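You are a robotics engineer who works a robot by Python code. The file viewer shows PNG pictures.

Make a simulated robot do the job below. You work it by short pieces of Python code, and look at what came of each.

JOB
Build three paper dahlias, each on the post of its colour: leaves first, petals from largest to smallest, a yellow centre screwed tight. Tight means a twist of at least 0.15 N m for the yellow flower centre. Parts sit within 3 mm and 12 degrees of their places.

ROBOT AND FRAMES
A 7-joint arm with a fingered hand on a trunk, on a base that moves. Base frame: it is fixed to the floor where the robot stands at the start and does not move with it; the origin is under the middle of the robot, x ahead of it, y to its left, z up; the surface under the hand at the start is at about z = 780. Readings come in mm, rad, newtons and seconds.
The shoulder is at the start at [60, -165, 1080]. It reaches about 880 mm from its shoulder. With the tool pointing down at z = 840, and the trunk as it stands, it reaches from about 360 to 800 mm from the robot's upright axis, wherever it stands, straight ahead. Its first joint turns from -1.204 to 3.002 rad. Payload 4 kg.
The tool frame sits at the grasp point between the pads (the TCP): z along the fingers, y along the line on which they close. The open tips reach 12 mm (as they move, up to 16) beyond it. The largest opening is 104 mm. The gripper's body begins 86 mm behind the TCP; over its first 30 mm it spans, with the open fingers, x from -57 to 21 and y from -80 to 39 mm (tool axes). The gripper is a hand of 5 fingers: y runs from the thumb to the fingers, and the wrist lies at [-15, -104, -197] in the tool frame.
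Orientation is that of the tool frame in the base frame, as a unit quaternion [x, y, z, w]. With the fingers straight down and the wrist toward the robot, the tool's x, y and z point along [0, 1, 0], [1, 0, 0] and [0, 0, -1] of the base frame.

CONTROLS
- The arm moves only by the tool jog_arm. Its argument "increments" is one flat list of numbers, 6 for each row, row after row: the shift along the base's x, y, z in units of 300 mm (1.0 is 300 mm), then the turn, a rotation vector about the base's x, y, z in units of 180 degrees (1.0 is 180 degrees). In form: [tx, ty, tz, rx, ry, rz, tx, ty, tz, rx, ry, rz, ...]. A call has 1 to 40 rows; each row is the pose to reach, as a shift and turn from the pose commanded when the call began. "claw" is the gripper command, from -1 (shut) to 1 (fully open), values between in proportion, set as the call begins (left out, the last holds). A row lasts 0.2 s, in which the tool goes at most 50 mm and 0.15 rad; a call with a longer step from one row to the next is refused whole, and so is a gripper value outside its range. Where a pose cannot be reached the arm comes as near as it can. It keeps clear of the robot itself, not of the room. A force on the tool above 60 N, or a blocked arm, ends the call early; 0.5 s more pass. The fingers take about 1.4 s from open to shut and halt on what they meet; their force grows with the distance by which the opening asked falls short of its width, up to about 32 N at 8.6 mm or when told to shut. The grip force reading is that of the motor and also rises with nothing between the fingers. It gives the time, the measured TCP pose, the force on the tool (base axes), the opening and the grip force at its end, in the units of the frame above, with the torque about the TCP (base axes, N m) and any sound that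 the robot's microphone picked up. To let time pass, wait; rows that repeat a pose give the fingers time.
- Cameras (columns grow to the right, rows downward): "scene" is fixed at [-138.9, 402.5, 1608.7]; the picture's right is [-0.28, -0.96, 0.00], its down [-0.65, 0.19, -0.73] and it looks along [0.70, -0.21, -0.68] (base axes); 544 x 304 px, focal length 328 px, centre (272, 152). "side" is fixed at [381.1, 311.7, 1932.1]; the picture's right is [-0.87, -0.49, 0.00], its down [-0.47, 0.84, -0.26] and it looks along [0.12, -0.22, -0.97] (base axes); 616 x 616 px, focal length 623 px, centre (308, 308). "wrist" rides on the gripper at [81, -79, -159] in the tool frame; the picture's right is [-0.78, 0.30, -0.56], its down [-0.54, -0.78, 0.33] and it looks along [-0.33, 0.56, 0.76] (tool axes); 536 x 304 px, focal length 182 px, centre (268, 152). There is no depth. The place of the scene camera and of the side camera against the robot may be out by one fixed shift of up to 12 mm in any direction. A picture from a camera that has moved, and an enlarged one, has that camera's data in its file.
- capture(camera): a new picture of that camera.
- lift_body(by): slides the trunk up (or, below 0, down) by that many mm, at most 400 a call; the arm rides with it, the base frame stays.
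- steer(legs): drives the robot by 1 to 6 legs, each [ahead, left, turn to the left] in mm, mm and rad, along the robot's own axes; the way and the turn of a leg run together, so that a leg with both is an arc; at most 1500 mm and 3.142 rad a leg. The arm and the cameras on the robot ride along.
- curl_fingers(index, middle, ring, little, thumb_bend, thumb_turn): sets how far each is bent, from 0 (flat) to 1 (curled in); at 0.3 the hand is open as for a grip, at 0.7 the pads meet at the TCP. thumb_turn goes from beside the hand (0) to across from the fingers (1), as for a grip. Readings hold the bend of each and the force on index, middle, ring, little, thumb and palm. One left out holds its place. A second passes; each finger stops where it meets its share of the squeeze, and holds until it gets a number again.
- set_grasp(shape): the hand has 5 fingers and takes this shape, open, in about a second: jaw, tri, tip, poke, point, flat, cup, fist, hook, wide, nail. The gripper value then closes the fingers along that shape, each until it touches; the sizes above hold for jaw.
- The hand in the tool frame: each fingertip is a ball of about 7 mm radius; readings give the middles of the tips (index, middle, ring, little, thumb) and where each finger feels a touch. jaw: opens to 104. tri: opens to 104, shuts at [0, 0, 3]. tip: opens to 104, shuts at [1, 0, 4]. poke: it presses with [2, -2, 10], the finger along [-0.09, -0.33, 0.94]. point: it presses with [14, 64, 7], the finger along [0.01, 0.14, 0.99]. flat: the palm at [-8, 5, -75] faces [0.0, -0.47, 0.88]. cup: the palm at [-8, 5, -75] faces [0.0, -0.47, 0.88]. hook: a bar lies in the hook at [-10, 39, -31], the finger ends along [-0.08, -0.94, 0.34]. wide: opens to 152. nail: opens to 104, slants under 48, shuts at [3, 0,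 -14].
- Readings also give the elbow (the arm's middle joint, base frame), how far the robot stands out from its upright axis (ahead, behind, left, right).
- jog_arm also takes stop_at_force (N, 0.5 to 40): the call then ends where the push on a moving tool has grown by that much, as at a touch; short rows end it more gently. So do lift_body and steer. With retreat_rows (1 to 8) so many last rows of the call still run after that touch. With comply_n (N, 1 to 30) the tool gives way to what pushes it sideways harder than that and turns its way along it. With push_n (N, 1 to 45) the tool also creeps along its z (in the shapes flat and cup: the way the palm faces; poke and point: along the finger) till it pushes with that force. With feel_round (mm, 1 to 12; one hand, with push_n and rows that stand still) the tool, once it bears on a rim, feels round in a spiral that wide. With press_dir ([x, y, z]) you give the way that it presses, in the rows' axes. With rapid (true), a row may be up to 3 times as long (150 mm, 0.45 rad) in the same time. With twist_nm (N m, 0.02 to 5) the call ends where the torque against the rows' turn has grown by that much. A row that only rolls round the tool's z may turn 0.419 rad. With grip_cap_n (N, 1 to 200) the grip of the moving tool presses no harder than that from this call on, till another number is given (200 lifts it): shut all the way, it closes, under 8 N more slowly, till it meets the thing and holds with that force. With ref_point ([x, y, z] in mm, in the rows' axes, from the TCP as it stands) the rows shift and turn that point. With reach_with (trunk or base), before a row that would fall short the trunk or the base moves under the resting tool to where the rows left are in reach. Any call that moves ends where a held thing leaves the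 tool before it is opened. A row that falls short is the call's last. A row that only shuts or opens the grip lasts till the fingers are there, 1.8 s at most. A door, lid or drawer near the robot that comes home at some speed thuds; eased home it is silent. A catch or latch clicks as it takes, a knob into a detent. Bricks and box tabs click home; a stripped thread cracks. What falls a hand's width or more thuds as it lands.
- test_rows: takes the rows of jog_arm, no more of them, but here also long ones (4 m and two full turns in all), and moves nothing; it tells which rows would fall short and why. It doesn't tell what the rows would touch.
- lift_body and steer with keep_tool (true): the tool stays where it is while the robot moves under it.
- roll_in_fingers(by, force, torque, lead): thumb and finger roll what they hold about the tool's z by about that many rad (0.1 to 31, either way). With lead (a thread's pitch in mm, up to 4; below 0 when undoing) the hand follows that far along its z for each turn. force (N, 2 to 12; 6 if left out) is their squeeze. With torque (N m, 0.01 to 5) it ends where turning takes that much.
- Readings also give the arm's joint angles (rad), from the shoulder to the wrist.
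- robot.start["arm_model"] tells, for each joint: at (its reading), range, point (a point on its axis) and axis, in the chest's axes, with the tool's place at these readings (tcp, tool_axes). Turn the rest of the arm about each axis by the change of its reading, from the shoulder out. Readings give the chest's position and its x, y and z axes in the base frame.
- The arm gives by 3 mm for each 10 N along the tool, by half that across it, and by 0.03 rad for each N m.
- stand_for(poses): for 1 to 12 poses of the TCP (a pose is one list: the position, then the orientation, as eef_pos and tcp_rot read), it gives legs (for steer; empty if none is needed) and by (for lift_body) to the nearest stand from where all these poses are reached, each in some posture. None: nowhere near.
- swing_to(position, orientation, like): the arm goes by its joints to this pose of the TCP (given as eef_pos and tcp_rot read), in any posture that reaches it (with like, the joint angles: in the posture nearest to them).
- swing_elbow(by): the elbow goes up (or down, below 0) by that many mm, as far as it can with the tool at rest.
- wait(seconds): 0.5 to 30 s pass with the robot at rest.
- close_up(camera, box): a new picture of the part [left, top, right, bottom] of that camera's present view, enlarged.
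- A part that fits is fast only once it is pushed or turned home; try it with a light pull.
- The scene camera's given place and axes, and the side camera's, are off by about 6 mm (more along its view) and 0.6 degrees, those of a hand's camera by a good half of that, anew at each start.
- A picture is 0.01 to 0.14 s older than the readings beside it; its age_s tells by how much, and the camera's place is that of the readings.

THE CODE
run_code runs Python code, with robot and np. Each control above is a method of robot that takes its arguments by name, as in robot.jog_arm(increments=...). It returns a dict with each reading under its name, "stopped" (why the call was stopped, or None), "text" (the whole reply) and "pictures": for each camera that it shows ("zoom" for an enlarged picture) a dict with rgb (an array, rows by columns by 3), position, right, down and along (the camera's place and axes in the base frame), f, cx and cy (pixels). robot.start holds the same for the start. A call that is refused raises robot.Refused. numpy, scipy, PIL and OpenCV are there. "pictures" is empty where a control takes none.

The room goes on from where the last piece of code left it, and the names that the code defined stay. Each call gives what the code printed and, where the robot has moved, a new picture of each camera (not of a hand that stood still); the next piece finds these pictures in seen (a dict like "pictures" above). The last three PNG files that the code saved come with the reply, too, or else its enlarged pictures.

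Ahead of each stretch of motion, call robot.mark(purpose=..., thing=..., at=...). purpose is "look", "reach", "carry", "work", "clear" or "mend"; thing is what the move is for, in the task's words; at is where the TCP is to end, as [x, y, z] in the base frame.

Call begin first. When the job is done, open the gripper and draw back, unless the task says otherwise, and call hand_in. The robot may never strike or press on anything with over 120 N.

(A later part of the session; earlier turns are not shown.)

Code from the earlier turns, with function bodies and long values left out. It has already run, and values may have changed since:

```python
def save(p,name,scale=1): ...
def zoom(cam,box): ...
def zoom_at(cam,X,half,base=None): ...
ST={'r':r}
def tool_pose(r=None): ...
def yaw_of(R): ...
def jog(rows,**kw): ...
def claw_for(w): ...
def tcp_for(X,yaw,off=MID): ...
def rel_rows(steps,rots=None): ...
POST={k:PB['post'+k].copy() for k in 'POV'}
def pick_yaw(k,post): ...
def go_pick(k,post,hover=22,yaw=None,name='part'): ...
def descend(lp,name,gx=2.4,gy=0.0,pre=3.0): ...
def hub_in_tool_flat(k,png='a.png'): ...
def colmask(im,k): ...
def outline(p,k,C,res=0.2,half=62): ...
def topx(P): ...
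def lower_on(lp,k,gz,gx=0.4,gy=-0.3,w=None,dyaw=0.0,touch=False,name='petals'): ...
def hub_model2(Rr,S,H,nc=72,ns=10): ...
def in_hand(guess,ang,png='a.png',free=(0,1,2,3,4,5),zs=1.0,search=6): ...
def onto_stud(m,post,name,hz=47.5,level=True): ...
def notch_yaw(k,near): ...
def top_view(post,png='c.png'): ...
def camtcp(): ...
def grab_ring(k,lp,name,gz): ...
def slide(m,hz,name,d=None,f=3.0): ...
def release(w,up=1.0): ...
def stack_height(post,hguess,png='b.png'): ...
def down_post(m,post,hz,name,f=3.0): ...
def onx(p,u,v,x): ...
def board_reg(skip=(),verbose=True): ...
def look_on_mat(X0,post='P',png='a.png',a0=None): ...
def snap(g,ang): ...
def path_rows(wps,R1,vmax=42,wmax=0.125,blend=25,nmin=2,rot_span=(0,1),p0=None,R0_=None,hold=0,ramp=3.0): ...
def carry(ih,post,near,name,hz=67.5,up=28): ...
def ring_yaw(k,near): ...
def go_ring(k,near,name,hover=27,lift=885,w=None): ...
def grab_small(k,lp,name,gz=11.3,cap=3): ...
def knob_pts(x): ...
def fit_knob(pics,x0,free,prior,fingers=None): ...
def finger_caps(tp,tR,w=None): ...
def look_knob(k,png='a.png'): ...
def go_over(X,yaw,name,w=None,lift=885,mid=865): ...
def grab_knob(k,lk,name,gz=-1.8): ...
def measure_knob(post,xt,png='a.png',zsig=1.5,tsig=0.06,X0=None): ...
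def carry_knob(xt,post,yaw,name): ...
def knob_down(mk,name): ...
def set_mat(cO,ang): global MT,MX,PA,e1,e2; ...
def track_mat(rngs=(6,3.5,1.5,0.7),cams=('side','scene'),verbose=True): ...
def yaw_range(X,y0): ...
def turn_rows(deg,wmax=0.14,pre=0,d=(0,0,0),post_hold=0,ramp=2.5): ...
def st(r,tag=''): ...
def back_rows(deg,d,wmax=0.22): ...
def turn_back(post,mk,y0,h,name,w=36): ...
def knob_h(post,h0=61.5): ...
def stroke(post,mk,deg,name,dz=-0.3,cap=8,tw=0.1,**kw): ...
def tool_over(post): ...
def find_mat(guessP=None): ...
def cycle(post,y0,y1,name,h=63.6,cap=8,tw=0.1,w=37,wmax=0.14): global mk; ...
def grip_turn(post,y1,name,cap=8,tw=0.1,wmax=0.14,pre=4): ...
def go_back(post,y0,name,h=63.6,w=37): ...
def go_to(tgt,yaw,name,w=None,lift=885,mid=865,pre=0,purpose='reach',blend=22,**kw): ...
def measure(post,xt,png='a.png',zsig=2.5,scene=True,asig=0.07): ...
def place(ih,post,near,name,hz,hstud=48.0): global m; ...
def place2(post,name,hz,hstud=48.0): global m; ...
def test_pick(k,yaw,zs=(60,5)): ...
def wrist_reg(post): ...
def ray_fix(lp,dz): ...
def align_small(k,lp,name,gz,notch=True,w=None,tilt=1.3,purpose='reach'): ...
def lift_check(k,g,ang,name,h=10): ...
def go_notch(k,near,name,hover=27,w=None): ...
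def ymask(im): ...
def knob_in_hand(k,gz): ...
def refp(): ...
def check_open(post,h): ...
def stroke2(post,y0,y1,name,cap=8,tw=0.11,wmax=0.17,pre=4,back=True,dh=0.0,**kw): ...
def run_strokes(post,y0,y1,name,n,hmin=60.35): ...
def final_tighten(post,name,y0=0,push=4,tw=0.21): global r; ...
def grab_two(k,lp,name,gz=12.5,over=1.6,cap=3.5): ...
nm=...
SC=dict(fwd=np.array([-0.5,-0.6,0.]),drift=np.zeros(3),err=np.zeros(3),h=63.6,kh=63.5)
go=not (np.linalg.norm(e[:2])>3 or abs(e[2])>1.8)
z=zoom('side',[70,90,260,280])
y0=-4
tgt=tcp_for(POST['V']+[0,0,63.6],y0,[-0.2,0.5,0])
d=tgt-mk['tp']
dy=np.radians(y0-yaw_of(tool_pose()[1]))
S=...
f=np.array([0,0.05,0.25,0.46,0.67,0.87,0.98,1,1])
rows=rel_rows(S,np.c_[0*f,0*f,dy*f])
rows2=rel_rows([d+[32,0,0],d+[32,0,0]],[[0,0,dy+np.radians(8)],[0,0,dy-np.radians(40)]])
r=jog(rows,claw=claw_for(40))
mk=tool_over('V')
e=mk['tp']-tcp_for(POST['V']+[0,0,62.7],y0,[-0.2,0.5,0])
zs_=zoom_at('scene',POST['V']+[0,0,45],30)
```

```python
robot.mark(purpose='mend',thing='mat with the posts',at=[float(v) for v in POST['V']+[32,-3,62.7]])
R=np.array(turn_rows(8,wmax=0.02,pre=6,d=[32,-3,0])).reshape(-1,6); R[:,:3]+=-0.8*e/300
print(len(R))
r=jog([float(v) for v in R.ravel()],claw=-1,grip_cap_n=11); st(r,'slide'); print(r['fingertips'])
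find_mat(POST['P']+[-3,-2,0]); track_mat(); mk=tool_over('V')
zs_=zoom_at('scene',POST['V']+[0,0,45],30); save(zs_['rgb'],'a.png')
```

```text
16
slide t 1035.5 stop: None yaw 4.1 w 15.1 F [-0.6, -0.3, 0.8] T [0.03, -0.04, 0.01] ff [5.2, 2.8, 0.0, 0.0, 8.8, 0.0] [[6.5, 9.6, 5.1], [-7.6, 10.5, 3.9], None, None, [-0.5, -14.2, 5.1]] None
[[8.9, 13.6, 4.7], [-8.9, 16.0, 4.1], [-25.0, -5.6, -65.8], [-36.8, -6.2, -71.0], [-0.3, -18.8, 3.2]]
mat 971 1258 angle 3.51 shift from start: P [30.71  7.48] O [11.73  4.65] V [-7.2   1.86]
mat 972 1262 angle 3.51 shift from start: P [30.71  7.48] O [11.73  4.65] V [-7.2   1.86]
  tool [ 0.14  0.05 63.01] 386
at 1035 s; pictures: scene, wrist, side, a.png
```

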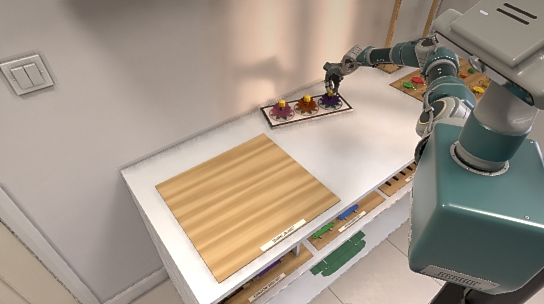

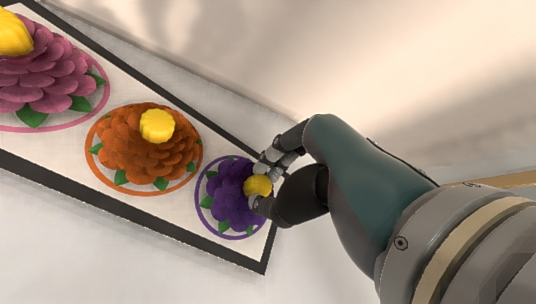

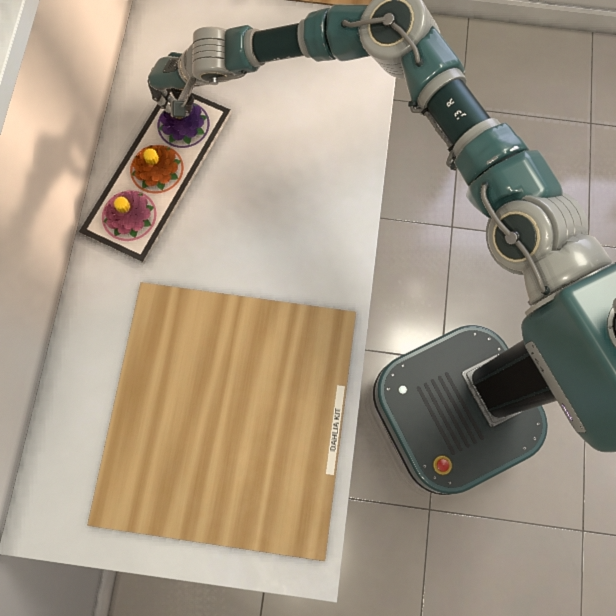

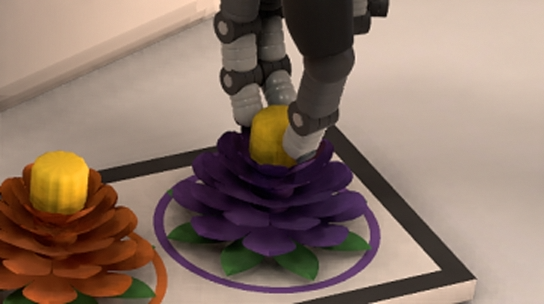

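```python
robot.mark(purpose='work',thing=nm,at=[float(v) for v in POST['V']+[0,0,62]])
r=jog(rel_rows([[0,0,-0.5]]*4),claw=-1,grip_cap_n=22); st(r,'firm'); print(r['fingertips'])
tz=[t[2] for t in r['touch'] if t is not None]
if len(tz)==3 and max(tz)<=7:
    r=jog(turn_rows(-28,wmax=0.04,ramp=1.0),twist_nm=0.18,push_n=3); st(r,'tighten'); print(r['fingertips'])
track_mat(); mk=tool_over('V')
zs_=zoom_at('scene',POST['V']+[0,0,45],30); save(zs_['rgb'],'a.png')
```

```text
firm t 1036.4 stop: None yaw 4.1 w 14.8 F [-0.7, -0.1, 0.1] T [0.0, 0.02, 0.02] ff [9.0, 6.8, 0.0, 0.0, 15.5, 0.0] [[6.7, 10.1, 4.5], [-7.4, 9.6, 4.5], None, None, [0.5, -12.9, 2.6]] None
[[8.9, 13.6, 4.7], [-8.7, 14.3, 3.0], [-25.0, -5.6, -65.8], [-36.9, -6.2, -70.1], [-0.1, -18.8, 3.5]]
tighten t 1039.5 stop: stopped in row 11: the torque grew by the amount asked; the commanded pose is now the measured one yaw -15.4 w 13.0 F [-2.1, 0.2, 0.9] T [0.02, -0.04, 0.21] ff [18.2, 9.9, 0.0, 0.0, 24.2, 0.0] [[6.6, 11.2, 3.8], [-8.2, 10.2, 3.0], None, None, [-1.5, -13.8, 2.9]] None
[[8.5, 13.8, 4.7], [-9.3, 14.2, 2.4], [-25.0, -5.6, -65.8], [-36.7, -6.2, -71.6], [-2.4, -16.9, 3.9]]
mat 961 1259 angle 3.56 shift from start: P [30.91  7.31] O [12.04  4.49] V [-6.78  1.71]
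  tool [-0.14  1.31 62.21] 423
at 1040 s; pictures: scene, wrist, side, a.png
```

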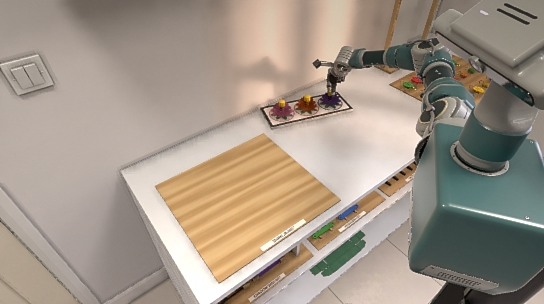

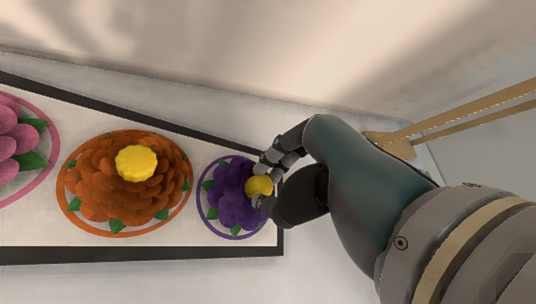

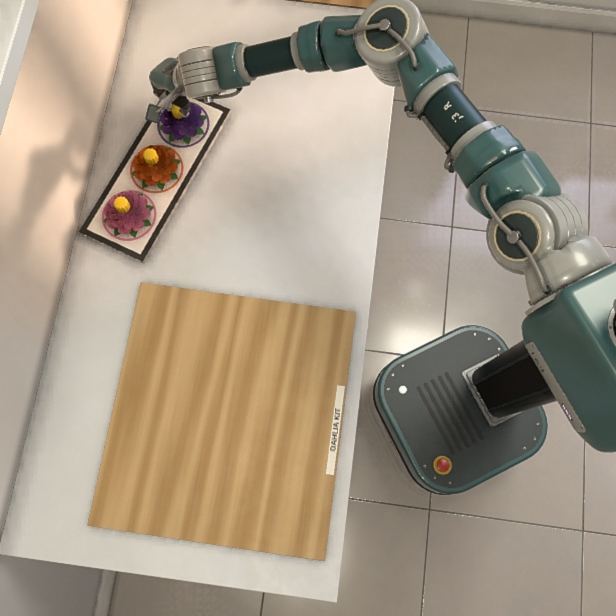

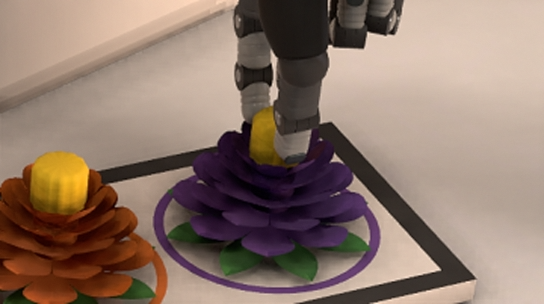

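```python
r=robot.wait(seconds=0.6); print(r['torque'],r['contact_force'],r['finger forces'],r['touch'])
ST['r']=r
if r['torque'][2]>=0.175:
    robot.mark(purpose='clear',thing=nm,at=[float(v) for v in tool_pose()[0]+[0,0,1.5]])
    r=jog(rel_rows([[0,0,.5],[0,0,1.5]]),claw=claw_for(42)); st(r,'open')
    track_mat(); print(knob_h('V',60))
print(tool_pose()[0], robot.start['eef_pos'])
```

```text
[0.04, -0.06, 0.21] [-1.3, 0.0, 1.5] [18.1, 10.3, 0.1, 0.0, 23.5, 0.0] [[6.1, 10.9, 3.9], [-7.7, 10.2, 2.9], None, None, [-0.4, -13.0, 2.3]]
open t 1042.0 stop: None yaw -15.3 w 43.8 F [0.1, -0.8, -0.6] T [0.0, 0.03, 0.03] ff [0.0, 0.1, 0.0, 0.1, 0.0, 0.1] None None
mat 921 1260 angle 3.43 shift from start: P [31.71  7.5 ] O [12.59  4.66] V [-6.48  1.87]
[59.9 42.6]
[ 929.  -172.1  855.6] [520.9, -2.0, 1042.5]
at 1042 s; pictures: scene, wrist, side, 2058_zoom.png, 2059_zoom.png, 2060_zoom.png
```

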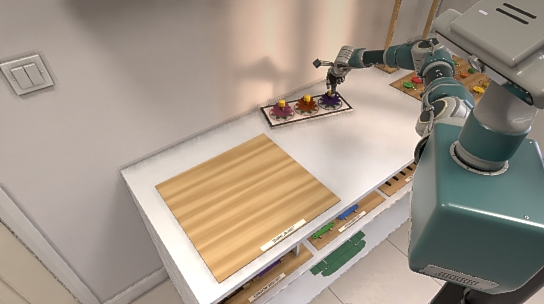

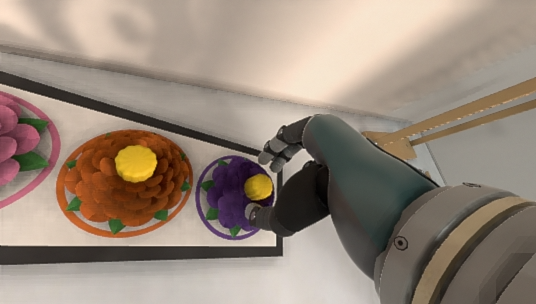

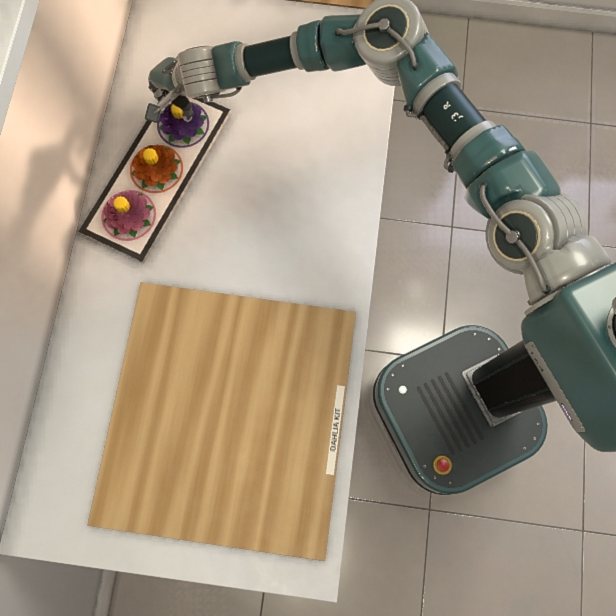

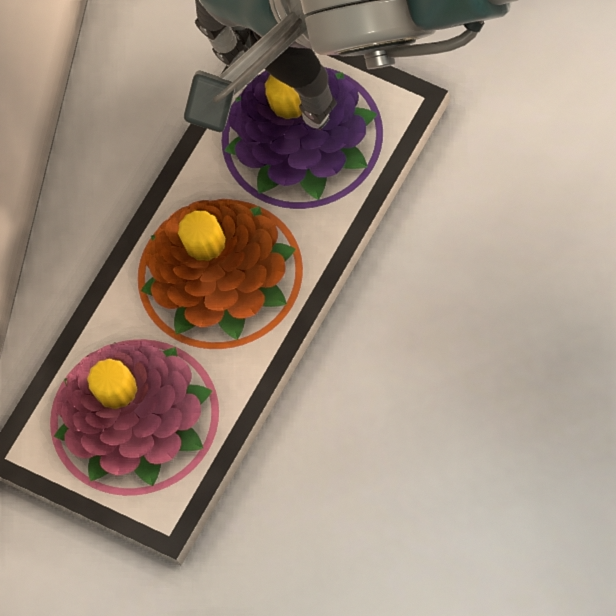

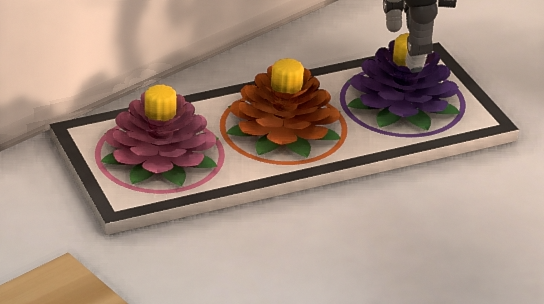

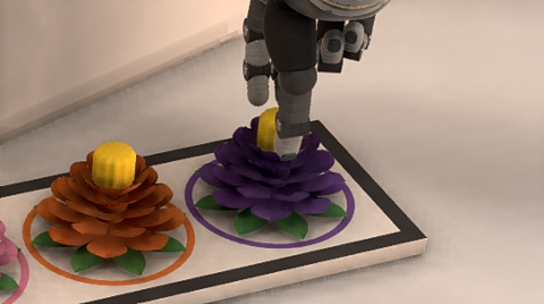

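```python
r=go_to([730,-215,975],-15,'dahlias',lift=930,mid=0,purpose='clear',blend=45,claw=1)
if r is not None:
    track_mat()
    for p in 'POV': print(p,knob_h(p,60))
    from PIL import Image
    tv=[top_view(p,png=None)['rgb'] for p in 'POV']
    save(np.concatenate([np.array(Image.fromarray(np.asarray(t,np.uint8)).resize((450,450))) for t in tv],1),'a.png')
    sv=[zoom_at('scene',POST[p]+[0,0,28],24)['rgb'] for p in 'POV']
    save(np.concatenate([s[:,90:-90] for s in sv],1),'b.png')
    save(zoom('side',[60,70,280,290])['rgb'],'c.png')
```

```text
at [731.8, -215.7, 976.1] None yaw -15 w 101.9 [0.745, 2.267, -1.316, 2.021, -2.056, 0.761, -1.651]
mat 934 1275 angle 3.44 shift from start: P [31.71  7.49] O [12.6   4.66] V [-6.46  1.86]
P [59.8 42.6]
O [59.8 42.7]
V [59.9 43.4]
at 1045 s; pictures: scene, wrist, side, a.png, b.png, c.png
```

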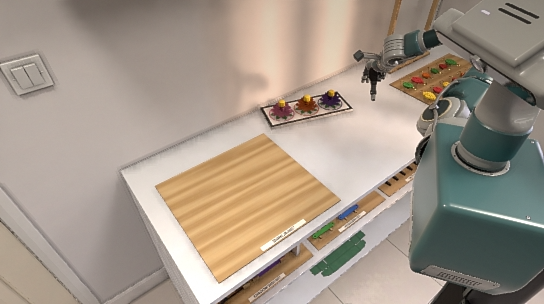

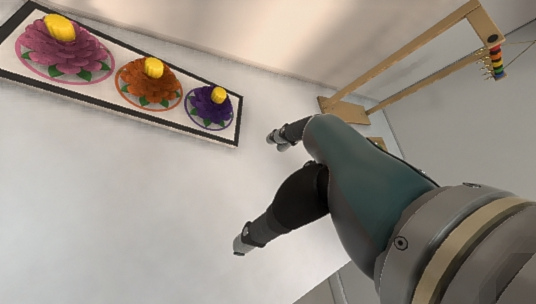

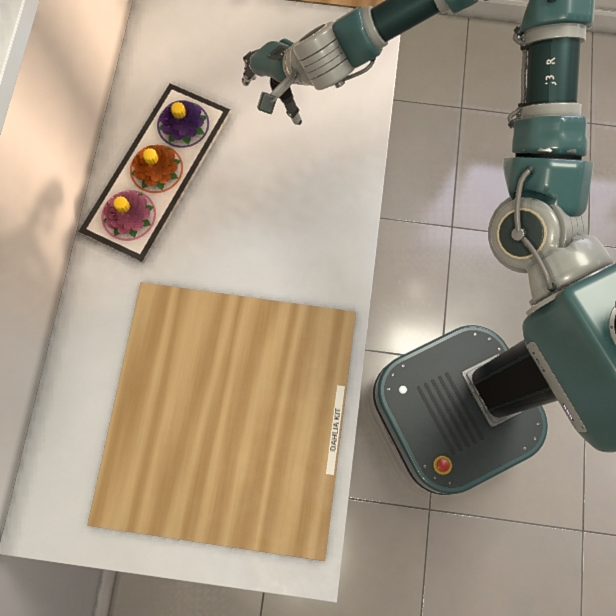

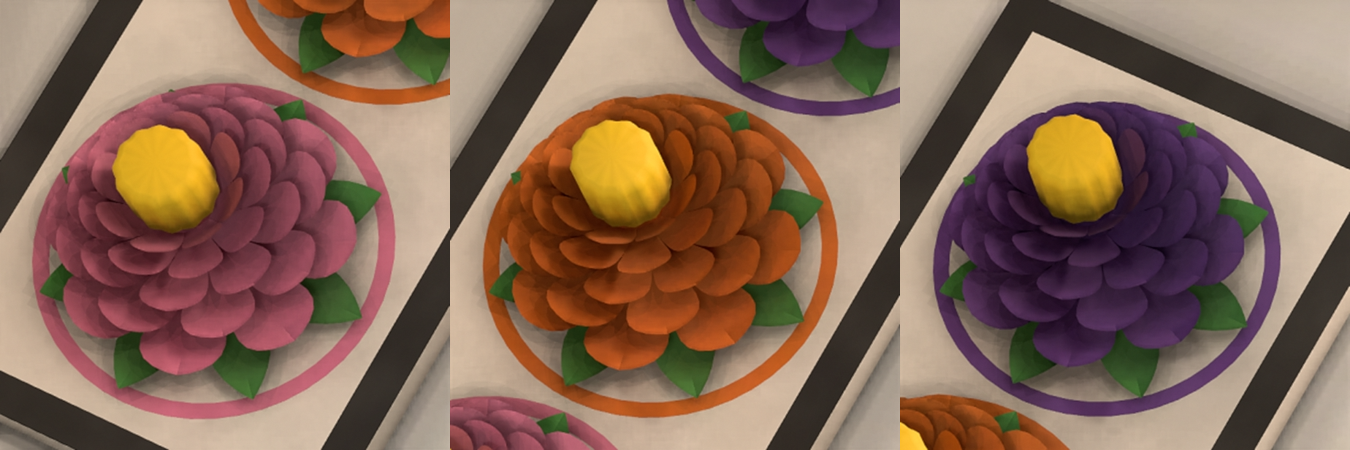

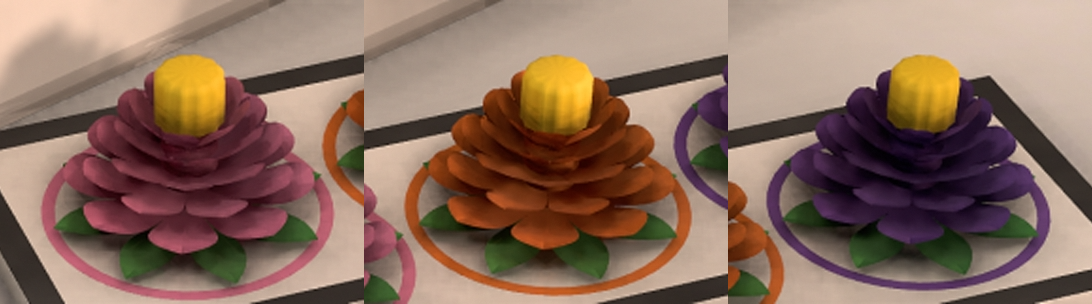

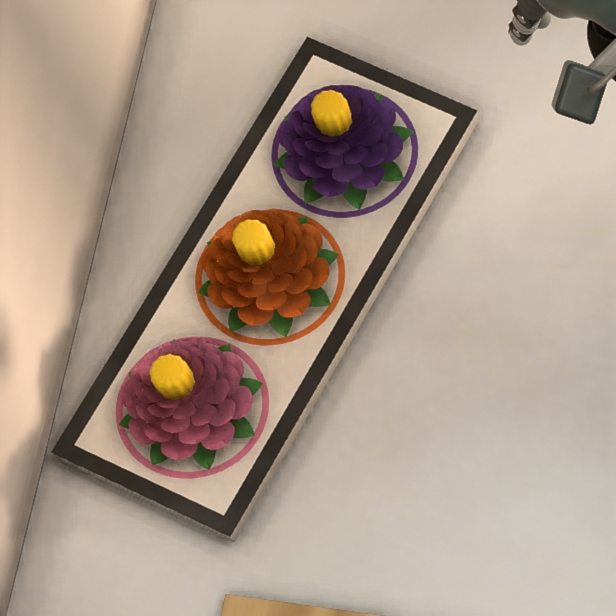

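```python
s0=robot.start['pictures']
sc=robot.capture(camera='scene')['pictures']['scene']['rgb']; sd=robot.capture(camera='side')['pictures']['side']['rgb']
up=lambda a,k: np.array(Image.fromarray(np.asarray(a,np.uint8)).resize((int(a.shape[1]*k),int(a.shape[0]*k)),Image.BICUBIC))
save(np.concatenate([up(s0['scene']['rgb'],1.6),up(sc,1.6)],0),'a.png')
save(np.concatenate([s0['side']['rgb'],sd],1),'b.png')
```

```text
at 1045 s; pictures: a.png, b.png
```

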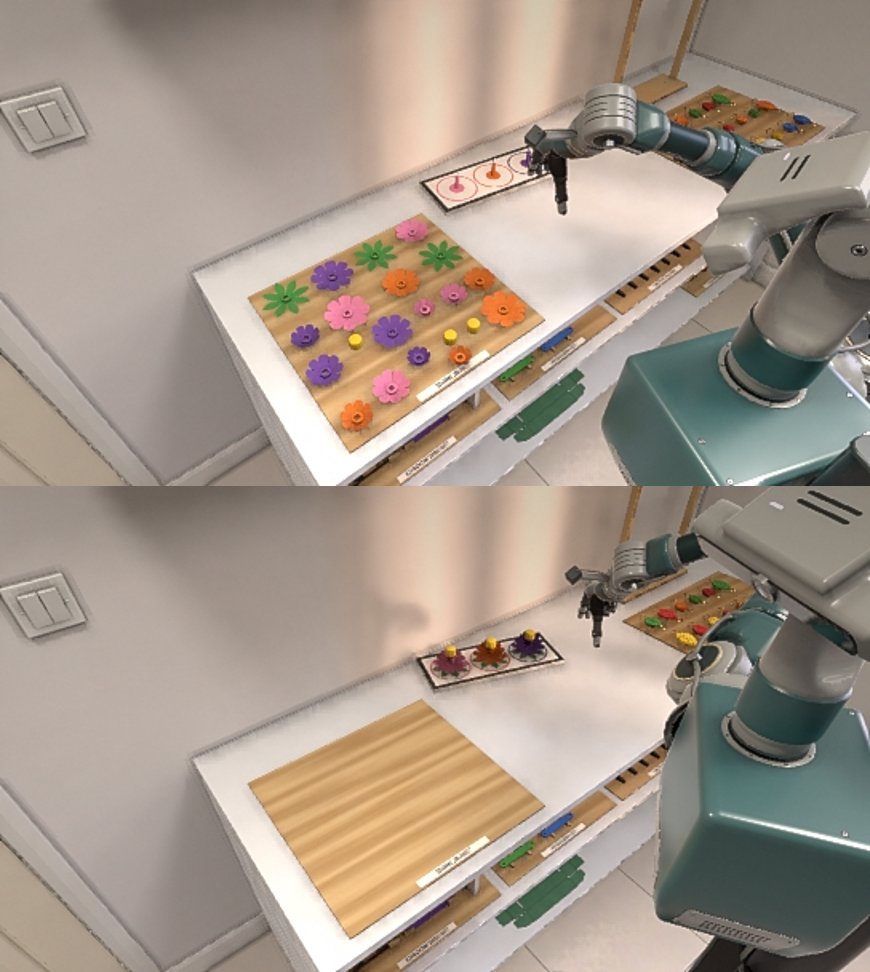

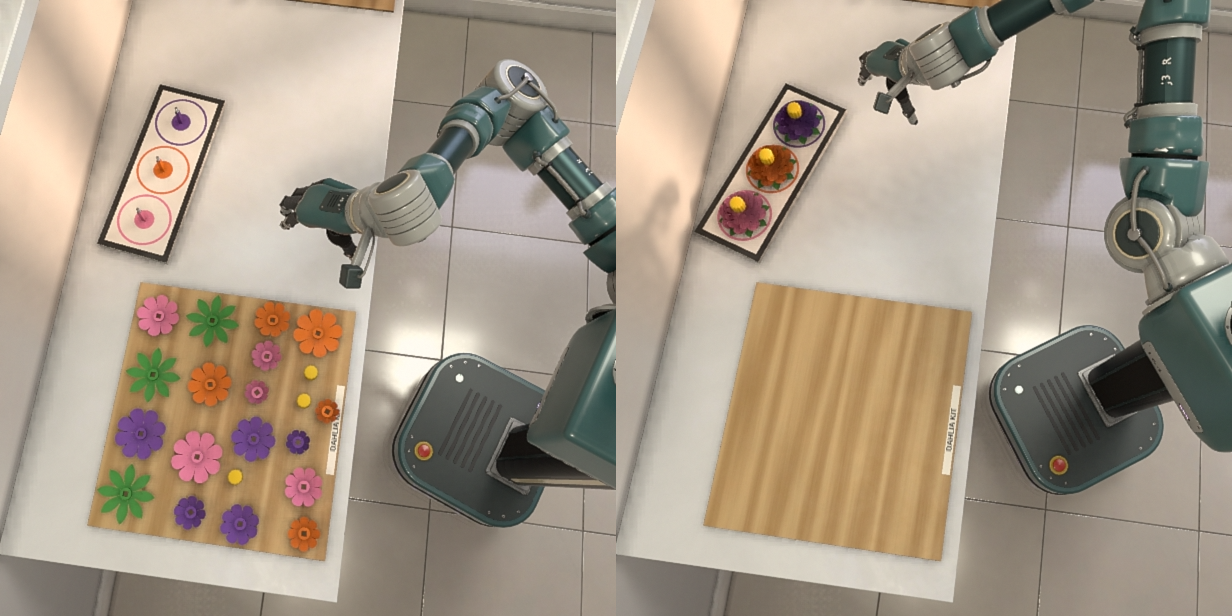

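Request:
hand_in()

```text
Handed in.
```

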